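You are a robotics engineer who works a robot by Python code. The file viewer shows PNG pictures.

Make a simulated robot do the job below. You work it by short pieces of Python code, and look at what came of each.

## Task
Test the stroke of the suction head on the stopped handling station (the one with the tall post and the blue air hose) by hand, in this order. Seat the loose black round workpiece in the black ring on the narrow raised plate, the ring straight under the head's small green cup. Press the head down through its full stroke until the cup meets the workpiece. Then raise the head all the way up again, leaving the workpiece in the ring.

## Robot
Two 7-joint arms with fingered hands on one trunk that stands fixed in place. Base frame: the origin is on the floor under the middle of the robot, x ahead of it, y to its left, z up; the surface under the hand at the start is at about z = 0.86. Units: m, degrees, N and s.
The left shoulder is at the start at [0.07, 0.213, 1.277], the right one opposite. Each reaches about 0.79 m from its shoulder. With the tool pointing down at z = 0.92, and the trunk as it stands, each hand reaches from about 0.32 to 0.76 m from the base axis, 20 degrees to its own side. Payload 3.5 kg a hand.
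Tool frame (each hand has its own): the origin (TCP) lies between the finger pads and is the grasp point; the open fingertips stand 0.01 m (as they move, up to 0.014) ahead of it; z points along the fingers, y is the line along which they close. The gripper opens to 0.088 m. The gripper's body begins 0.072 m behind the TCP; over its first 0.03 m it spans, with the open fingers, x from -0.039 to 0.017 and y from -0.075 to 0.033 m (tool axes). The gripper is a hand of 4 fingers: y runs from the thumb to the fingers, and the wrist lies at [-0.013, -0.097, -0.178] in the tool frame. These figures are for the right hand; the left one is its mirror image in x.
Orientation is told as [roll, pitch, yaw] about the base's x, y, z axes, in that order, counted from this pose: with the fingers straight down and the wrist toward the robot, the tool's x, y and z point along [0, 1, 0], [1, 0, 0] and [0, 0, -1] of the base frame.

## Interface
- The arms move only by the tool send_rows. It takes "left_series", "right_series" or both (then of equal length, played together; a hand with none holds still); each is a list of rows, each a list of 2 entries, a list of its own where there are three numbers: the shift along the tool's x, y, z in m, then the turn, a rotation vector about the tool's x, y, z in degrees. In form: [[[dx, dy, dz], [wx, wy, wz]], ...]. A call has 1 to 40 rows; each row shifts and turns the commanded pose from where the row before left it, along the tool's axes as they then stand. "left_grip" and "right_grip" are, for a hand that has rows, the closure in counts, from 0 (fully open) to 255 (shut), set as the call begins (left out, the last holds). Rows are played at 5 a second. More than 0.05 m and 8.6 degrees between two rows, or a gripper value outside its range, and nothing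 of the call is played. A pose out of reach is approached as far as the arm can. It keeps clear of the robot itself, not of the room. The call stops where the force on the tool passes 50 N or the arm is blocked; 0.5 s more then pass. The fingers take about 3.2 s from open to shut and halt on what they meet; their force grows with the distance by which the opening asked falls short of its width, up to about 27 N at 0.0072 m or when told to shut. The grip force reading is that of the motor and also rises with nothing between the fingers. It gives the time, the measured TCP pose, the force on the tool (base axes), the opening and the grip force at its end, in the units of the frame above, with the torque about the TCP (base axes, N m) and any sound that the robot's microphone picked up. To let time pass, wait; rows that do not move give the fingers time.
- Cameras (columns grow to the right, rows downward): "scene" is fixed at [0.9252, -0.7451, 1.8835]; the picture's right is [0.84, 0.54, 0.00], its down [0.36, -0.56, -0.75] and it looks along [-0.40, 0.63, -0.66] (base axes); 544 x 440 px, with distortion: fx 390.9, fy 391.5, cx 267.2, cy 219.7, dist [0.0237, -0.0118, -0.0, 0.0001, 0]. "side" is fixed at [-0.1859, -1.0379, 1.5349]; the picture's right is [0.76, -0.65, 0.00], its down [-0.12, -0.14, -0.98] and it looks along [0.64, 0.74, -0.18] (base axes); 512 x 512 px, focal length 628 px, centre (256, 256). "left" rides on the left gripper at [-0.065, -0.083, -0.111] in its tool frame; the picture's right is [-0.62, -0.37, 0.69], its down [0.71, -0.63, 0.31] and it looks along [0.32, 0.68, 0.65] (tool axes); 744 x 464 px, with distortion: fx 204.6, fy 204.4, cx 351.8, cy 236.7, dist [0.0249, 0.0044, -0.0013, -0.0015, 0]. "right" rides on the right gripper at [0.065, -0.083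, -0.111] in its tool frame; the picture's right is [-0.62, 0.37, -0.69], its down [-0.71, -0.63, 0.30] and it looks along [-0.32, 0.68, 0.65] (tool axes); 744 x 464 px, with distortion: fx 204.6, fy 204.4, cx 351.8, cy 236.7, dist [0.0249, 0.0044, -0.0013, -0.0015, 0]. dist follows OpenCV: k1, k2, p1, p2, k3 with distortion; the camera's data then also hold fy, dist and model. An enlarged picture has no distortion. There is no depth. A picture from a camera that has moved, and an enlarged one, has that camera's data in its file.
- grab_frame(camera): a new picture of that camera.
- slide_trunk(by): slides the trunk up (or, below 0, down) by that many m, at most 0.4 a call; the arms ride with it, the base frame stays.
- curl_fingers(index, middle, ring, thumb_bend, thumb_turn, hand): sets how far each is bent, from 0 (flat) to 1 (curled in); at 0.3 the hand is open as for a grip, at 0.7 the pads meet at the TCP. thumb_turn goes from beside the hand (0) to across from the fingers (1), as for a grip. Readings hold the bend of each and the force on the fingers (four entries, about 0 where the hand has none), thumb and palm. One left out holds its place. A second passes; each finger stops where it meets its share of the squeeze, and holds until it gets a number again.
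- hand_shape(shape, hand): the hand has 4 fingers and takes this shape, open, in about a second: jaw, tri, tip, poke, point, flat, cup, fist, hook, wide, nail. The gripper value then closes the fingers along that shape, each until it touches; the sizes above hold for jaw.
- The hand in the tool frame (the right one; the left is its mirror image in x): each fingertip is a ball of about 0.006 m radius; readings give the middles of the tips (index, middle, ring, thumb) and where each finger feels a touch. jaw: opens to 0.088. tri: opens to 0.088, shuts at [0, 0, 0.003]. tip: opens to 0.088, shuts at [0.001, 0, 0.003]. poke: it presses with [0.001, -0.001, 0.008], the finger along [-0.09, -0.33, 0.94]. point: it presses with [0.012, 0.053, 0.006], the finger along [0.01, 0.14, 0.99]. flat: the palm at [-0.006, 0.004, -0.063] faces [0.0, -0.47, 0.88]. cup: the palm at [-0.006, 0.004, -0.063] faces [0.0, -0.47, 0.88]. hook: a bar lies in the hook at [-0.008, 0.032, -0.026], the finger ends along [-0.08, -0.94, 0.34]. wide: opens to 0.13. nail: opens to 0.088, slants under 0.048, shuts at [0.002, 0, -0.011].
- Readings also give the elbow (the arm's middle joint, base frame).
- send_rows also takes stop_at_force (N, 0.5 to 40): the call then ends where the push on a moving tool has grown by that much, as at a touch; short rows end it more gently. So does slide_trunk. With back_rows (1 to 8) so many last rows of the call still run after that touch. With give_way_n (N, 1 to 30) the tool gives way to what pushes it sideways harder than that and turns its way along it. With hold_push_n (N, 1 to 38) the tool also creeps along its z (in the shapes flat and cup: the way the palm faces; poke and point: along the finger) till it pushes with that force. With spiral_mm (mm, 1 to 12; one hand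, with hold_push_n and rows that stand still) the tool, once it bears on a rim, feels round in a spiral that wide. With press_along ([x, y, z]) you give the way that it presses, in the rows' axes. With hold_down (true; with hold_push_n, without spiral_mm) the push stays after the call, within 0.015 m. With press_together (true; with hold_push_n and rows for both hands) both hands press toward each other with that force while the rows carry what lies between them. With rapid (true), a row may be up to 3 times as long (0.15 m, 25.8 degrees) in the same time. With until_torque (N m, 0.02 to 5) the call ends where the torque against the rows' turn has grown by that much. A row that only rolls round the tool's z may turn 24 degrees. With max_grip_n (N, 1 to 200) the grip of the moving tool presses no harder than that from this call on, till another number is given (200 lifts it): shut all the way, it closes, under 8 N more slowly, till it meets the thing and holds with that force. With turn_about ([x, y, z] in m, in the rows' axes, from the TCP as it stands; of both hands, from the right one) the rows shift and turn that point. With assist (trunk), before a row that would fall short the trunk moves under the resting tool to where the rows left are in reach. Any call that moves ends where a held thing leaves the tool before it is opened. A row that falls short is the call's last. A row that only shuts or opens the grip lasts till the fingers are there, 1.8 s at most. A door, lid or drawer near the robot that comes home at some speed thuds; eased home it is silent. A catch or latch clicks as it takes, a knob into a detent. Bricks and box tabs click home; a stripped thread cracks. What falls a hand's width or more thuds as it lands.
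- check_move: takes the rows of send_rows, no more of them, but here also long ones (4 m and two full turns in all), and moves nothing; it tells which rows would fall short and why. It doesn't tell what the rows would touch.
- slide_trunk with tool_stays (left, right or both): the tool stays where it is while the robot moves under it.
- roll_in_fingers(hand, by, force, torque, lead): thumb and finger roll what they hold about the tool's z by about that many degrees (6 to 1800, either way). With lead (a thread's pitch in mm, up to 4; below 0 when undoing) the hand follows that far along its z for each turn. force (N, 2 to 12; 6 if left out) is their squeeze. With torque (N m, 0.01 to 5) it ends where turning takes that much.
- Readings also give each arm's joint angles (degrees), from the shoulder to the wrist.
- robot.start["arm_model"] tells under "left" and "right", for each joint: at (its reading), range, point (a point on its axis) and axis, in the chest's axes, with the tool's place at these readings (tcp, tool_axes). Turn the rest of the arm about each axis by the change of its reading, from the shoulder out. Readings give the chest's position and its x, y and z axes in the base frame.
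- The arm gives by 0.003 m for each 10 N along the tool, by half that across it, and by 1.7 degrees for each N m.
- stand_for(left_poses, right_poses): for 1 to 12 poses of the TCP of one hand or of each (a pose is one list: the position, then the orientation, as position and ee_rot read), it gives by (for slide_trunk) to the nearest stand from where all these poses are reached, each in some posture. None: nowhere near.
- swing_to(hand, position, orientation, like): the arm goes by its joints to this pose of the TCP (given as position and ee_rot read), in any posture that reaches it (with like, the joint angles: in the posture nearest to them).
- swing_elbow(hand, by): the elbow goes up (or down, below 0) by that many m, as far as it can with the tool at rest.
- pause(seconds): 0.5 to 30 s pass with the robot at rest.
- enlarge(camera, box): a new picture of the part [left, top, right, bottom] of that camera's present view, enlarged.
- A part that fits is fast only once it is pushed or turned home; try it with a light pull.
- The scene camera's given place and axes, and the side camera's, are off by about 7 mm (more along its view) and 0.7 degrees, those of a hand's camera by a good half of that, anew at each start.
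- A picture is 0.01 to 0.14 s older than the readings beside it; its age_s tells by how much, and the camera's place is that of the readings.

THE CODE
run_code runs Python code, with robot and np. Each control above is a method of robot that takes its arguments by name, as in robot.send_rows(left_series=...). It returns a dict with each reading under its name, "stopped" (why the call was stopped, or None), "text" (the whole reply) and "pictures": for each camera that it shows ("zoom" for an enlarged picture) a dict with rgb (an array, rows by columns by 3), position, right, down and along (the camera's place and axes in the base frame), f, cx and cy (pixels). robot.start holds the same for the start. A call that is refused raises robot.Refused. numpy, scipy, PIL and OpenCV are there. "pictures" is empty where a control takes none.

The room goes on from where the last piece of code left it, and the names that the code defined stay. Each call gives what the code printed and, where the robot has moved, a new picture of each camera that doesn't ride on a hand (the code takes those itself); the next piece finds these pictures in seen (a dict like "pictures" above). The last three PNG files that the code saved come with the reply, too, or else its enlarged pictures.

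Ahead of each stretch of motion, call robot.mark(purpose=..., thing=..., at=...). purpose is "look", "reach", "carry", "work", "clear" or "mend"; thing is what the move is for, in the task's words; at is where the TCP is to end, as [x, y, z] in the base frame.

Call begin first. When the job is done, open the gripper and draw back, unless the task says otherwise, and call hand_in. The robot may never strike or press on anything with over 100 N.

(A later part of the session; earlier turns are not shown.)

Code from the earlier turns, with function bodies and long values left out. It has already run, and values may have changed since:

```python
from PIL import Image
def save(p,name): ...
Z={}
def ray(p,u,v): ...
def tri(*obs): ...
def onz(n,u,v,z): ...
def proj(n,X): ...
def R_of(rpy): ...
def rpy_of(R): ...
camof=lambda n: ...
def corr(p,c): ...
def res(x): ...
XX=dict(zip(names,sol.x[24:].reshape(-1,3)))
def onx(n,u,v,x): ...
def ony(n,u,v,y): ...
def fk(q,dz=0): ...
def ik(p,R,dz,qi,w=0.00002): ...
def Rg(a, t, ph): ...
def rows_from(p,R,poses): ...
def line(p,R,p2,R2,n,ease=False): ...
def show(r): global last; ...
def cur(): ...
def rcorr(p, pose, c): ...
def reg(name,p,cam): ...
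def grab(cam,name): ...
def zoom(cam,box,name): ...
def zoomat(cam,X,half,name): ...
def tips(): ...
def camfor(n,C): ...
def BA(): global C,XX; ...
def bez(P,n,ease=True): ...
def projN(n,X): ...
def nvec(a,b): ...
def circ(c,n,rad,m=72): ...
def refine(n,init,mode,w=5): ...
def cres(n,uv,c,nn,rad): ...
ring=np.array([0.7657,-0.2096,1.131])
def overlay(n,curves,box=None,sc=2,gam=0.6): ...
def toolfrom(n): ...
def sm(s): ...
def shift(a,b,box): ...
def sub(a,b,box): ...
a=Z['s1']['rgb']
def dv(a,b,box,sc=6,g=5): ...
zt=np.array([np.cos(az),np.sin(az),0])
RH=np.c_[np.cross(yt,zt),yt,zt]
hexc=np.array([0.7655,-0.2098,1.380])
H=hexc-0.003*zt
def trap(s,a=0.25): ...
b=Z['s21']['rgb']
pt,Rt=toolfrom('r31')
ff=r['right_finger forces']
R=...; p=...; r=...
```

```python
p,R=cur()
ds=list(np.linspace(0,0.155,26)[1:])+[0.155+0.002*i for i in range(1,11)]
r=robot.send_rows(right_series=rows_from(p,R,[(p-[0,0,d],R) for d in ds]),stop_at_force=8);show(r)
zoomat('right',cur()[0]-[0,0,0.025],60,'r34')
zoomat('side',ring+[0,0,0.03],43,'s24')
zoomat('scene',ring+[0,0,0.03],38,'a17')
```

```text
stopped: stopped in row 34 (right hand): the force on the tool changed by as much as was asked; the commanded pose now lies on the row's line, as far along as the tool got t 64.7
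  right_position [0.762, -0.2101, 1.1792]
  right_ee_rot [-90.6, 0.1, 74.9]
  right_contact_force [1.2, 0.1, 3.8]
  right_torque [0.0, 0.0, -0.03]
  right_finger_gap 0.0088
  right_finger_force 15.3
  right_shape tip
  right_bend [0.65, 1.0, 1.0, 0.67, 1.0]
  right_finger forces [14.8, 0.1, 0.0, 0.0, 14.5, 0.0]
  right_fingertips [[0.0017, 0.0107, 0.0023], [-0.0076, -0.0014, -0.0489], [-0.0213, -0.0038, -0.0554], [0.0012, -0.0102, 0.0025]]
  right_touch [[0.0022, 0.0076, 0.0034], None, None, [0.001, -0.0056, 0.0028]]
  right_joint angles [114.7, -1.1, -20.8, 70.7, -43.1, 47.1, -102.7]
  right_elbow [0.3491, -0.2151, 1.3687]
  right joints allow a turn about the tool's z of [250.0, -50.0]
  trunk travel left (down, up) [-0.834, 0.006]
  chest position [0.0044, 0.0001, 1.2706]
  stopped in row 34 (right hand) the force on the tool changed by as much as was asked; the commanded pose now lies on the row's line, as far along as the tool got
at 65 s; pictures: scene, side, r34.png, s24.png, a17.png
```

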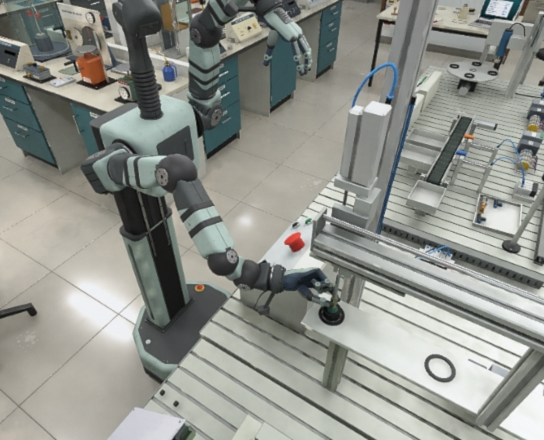

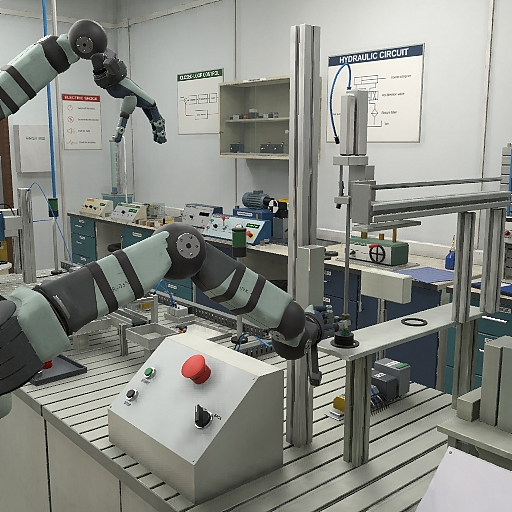

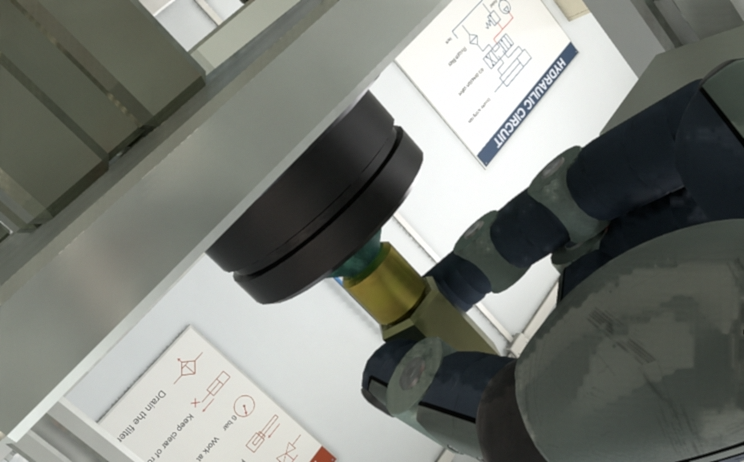

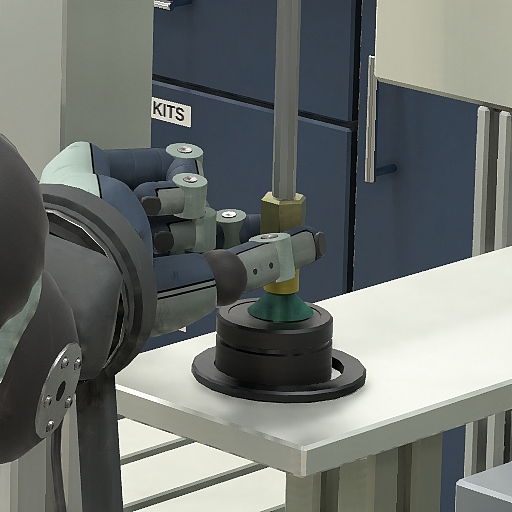

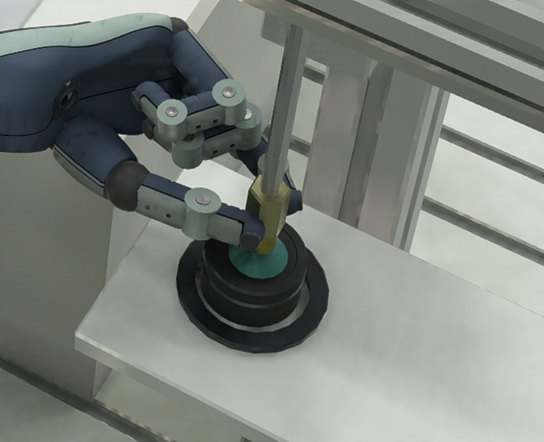

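```python
print('cup',tri(('s24',281,314),('a17',258,257)),'wp top',tri(('s24',274.5,314.5),('a17',255,255)),'wp before',tri(('s16',274.5,266),('a15',261,221)))
Image.fromarray(overlay('s24',[],(180,240,380,410),5,0.55)).save('o1.png')
```

```text
cup (array([ 0.7668, -0.2096,  1.149 ]), [0.0003, 0.0003]) wp top (array([ 0.7651, -0.2086,  1.1486]), [0.0008, 0.0008]) wp before (array([ 0.7648, -0.2079,  1.1494]), [0.0002, 0.0002])
at 65 s; pictures: o1.png
```

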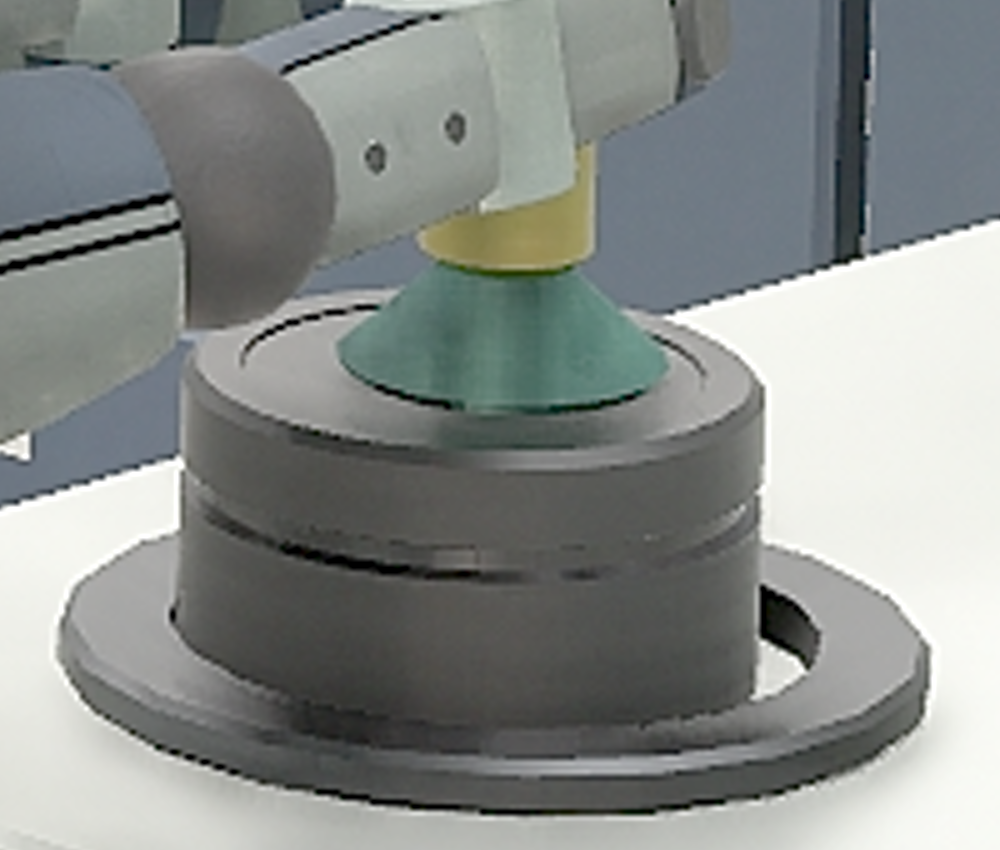

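```python
p,R=cur()
robot.mark(purpose='work',thing='suction head',at=[0.7626,-0.210,1.383])
n=20
r=robot.send_rows(right_series=rows_from(p,R,[(p+[0,0,0.185*trap(i/n,0.2)],R) for i in range(1,n+1)]));show(r)
zoom('side',[290,180,410,370],'s25')
if r['stopped'] is None and abs(r['right_contact_force'][2])<10:
    p,R=cur()
    r=robot.send_rows(right_series=rows_from(p,R,[(p+[0,0,d],R) for d in [0.004,0.008,0.012]+[0.012+0.002*i for i in range(1,9)]]),stop_at_force=6);show(r)
zoom('side',[315,150,405,250],'s26')
zoomat('right',cur()[0],60,'r35')
print('cup',shift(np.asarray(a),np.asarray(Z['s26']['rgb']),(165,420,213,448)),'block',sub(a,Z['s26']['rgb'],(110,20,305,70)),shift(np.asarray(a),np.asarray(Z['s26']['rgb']),(110,20,305,70)))
```

```text
stopped: None t 69.0
  right_position [0.7637, -0.2109, 1.3626]
  right_ee_rot [-90.2, 0.5, 74.8]
  right_contact_force [-2.3, -0.1, 0.4]
  right_torque [-0.09, 0.0, -0.08]
  right_finger_gap 0.0088
  right_finger_force 15.8
  right_shape tip
  right_bend [0.66, 1.0, 1.0, 0.67, 1.0]
  right_finger forces [15.1, 0.0, 0.0, 0.0, 17.1, 0.0]
  right_fingertips [[0.0017, 0.0095, 0.0039], [-0.0074, -0.0021, -0.0491], [-0.0213, -0.0038, -0.0554], [0.002, -0.0106, 0.0032]]
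  right_touch [[0.001, 0.007, 0.0024], None, None, [0.0016, -0.0071, 0.0033]]
  right_joint angles [135.2, -3.3, -23.0, 69.6, -39.6, 27.8, -89.5]
  right_elbow [0.2978, -0.21, 1.4626]
  right joints allow a turn about the tool's z of [250.0, -100.0]
  trunk travel left (down, up) [-0.834, 0.006]
  chest position [0.0046, -0.0004, 1.2707]
stopped: stopped in row 11 (right hand): the force on the tool changed by as much as was asked; the commanded pose now lies on the row's line, as far along as the tool got t 71.7
  right_position [0.7644, -0.2083, 1.3821]
  right_ee_rot [-89.8, 0.6, 74.6]
  right_contact_force [-1.7, 0.0, -3.9]
  right_torque [-0.01, 0.0, -0.06]
  right_finger_gap 0.0095
  right_finger_force 16.2
  right_shape tip
  right_bend [0.66, 1.0, 1.0, 0.66, 1.0]
  right_finger forces [16.7, 0.0, 0.0, 0.1, 16.4, 0.1]
  right_fingertips [[0.0017, 0.0095, 0.0039], [-0.0074, -0.0021, -0.0491], [-0.0213, -0.0038, -0.0554], [0.0002, -0.0092, 0.0019]]
  right_touch [[0.0012, 0.0075, 0.0015], None, None, [0.0015, -0.0074, 0.0026]]
  right_joint angles [136.8, -3.3, -23.3, 68.0, -39.2, 24.8, -87.4]
  right_elbow [0.2919, -0.2048, 1.4675]
  right joints allow a turn about the tool's z of [250.0, -200.0]
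  trunk travel left (down, up) [-0.834, 0.006]
  chest position [0.0045, 0.0003, 1.2712]
  stopped in row 11 (right hand) the force on the tool changed by as much as was asked; the commanded pose now lies on the row's line, as far along as the tool got
cup (1, 0, 0.952) block [ 1.093 -0.008] (1, 0, 0.993)
at 72 s; pictures: scene, side, s25.png, s26.png, r35.png
```

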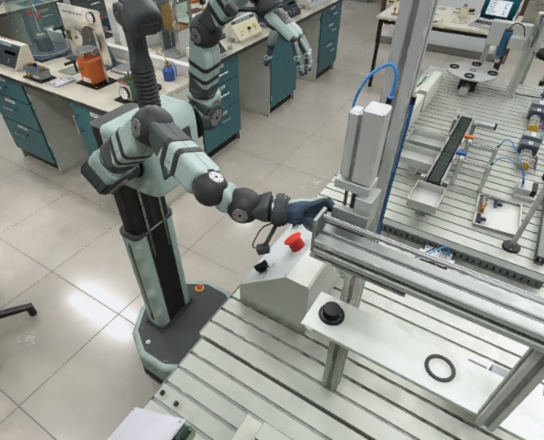

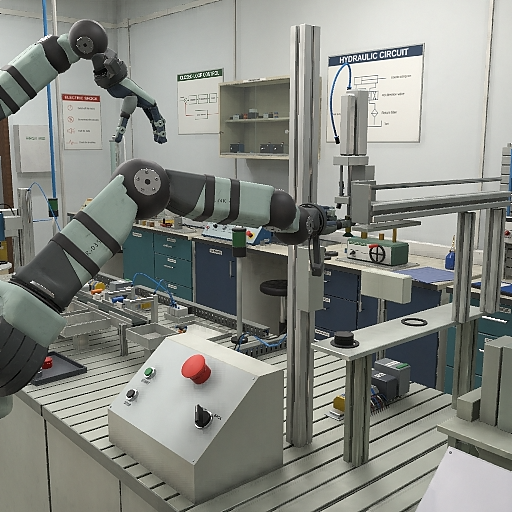

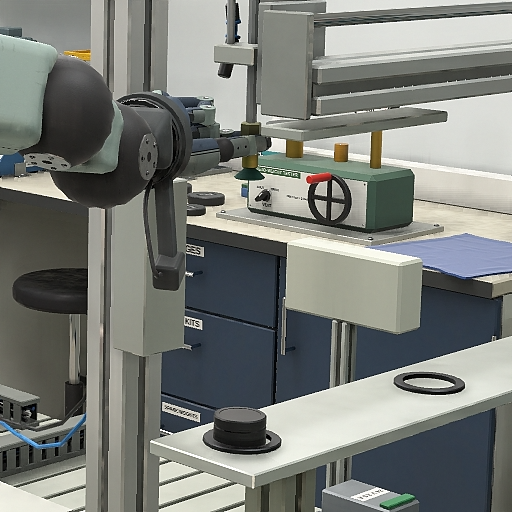

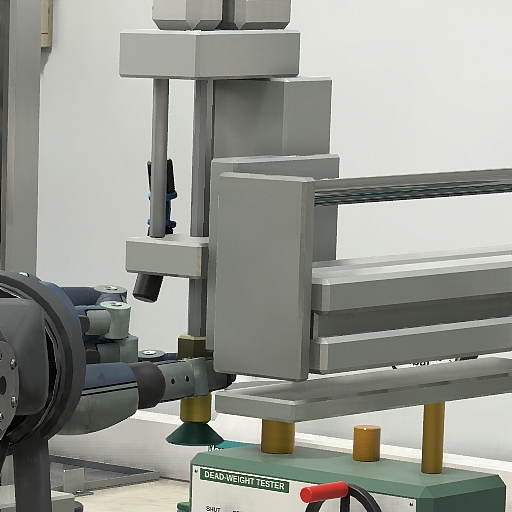

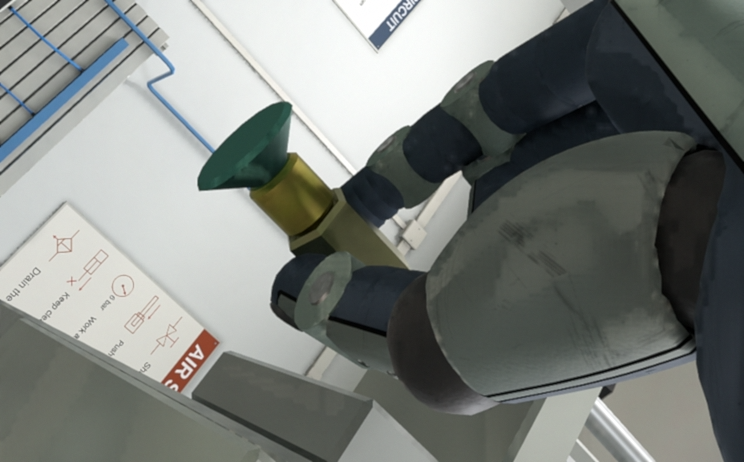

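```python
p,R=cur()
end=p-0.16*zt
robot.mark(purpose='clear',thing='suction head',at=[float(x) for x in p-0.05*zt+[-0.11,-0.03,0]])
r=robot.send_rows(right_series=rows_from(p,R,[(p,R)]*4+line(p,R,p-0.05*zt,R,5,True)),right_grip=162);show(r)
if r['stopped'] is None:
    p,R=cur();rows=rows_from(p,R,line(p,R,p+[-0.11,-0.03,0],R,9,True))
    c=robot.check_move(right_series=rows);print(c['text'])
    if 'every row is in reach' in c['text']:
        r=robot.send_rows(right_series=rows,right_grip=0);show(r)
zoom('side',[315,150,405,250],'s27')
zoomat('side',ring+[0,0,0.012],43,'s28')
zoomat('scene',ring+[0,0,0.012],38,'a18')
b=Z['s27']['rgb']
for k,box in dict(block=(110,20,305,70),cup=(160,395,213,450)).items(): print(k,sub(a,b,box))
print('wp',sub(Z['s16']['rgb'],Z['s28']['rgb'],(205,240,345,300)))
```

```text
stopped: None t 75.4
  right_position [0.7152, -0.1991, 1.3823]
  right_ee_rot [-89.8, 0.6, 74.8]
  right_contact_force [-0.7, -0.3, 0.7]
  right_torque [-0.03, -0.02, -0.02]
  right_finger_gap 0.0319
  right_finger_force 0.2
  right_shape tip
  right_bend [0.55, 0.93, 0.95, 0.55, 1.0]
  right_finger forces [0.0, 0.0, 0.0, 0.0, 0.0, 0.0]
  right_fingertips [[-0.0004, 0.0222, 0.0029], [-0.007, -0.003, -0.0393], [-0.0214, -0.0061, -0.0467], [-0.0006, -0.0225, 0.0041]]
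  right_joint angles [145.3, -7.5, -24.1, 84.4, -42.9, 30.5, -91.9]
  right_elbow [0.2562, -0.1852, 1.4987]
  right joints allow a turn about the tool's z of [260.0, -30.0]
  trunk travel left (down, up) [-0.834, 0.006]
  chest position [0.0046, -0.001, 1.2704]
every row is in reach
right fingertips at the last pose, as now bent (base frame): [[0.614, -0.207, 1.382], [0.566, -0.22, 1.389], [0.558, -0.221, 1.403], [0.602, -0.251, 1.382]]
stopped: None t 77.5
  right_position [0.605, -0.2275, 1.3822]
  right_ee_rot [-90.2, 0.2, 74.8]
  right_contact_force [-0.4, 0.1, -0.4]
  right_torque [-0.01, 0.0, -0.03]
  right_finger_gap 0.0759
  right_finger_force 0.1
  right_shape tip
  right_bend [0.31, 0.93, 0.95, 0.35, 0.98]
  right_finger forces [0.0, 0.0, 0.1, 0.0, 0.0, 0.0]
  right_fingertips [[0.0, 0.0486, 0.0023], [-0.007, -0.003, -0.0393], [-0.0214, -0.0061, -0.0467], [-0.0004, -0.05, 0.001]]
  right_joint angles [159.4, -7.2, -31.5, 112.2, -62.1, 34.1, -112.3]
  right_elbow [0.1976, -0.1925, 1.5378]
  right joints allow a turn about the tool's z of [60.0, -30.0]
  trunk travel left (down, up) [-0.834, 0.006]
  chest position [0.0036, -0.0001, 1.2709]
block [ 1.101 -0.011]
cup [ 1.024 -0.017]
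wp [ 0.016 -0.012]
at 78 s; pictures: scene, side, s27.png, s28.png, a18.png
```

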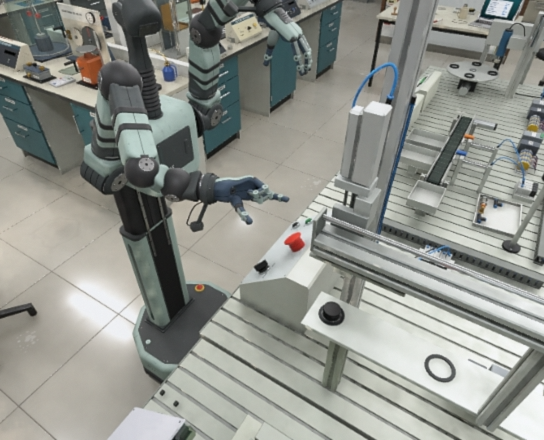

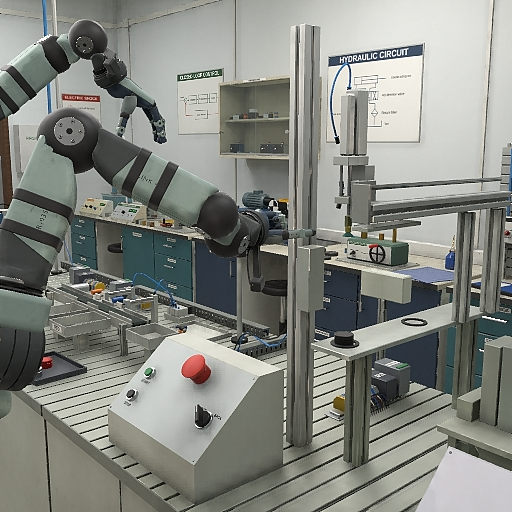

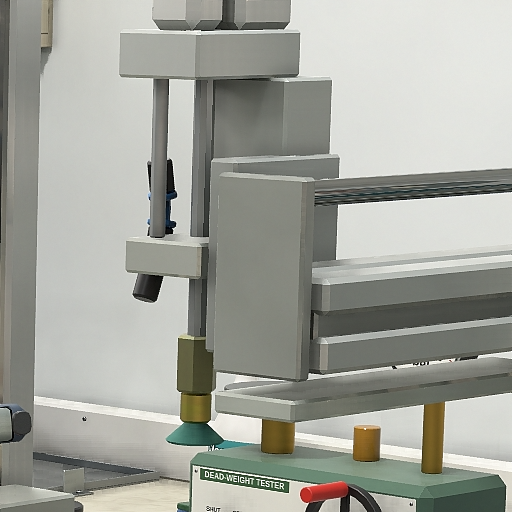

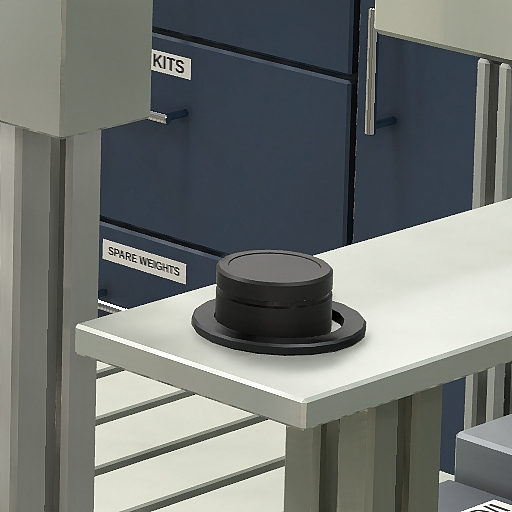

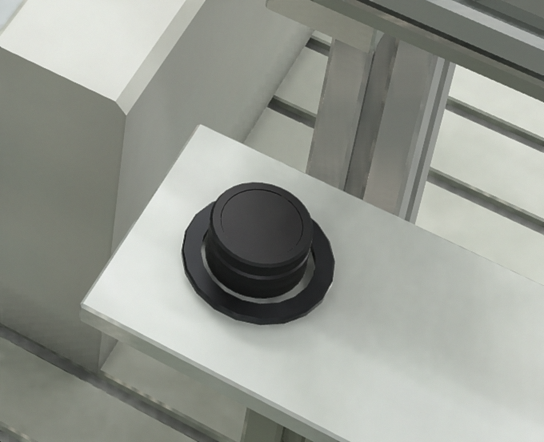

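Request:
hand_in()

```text
Handed in.
```

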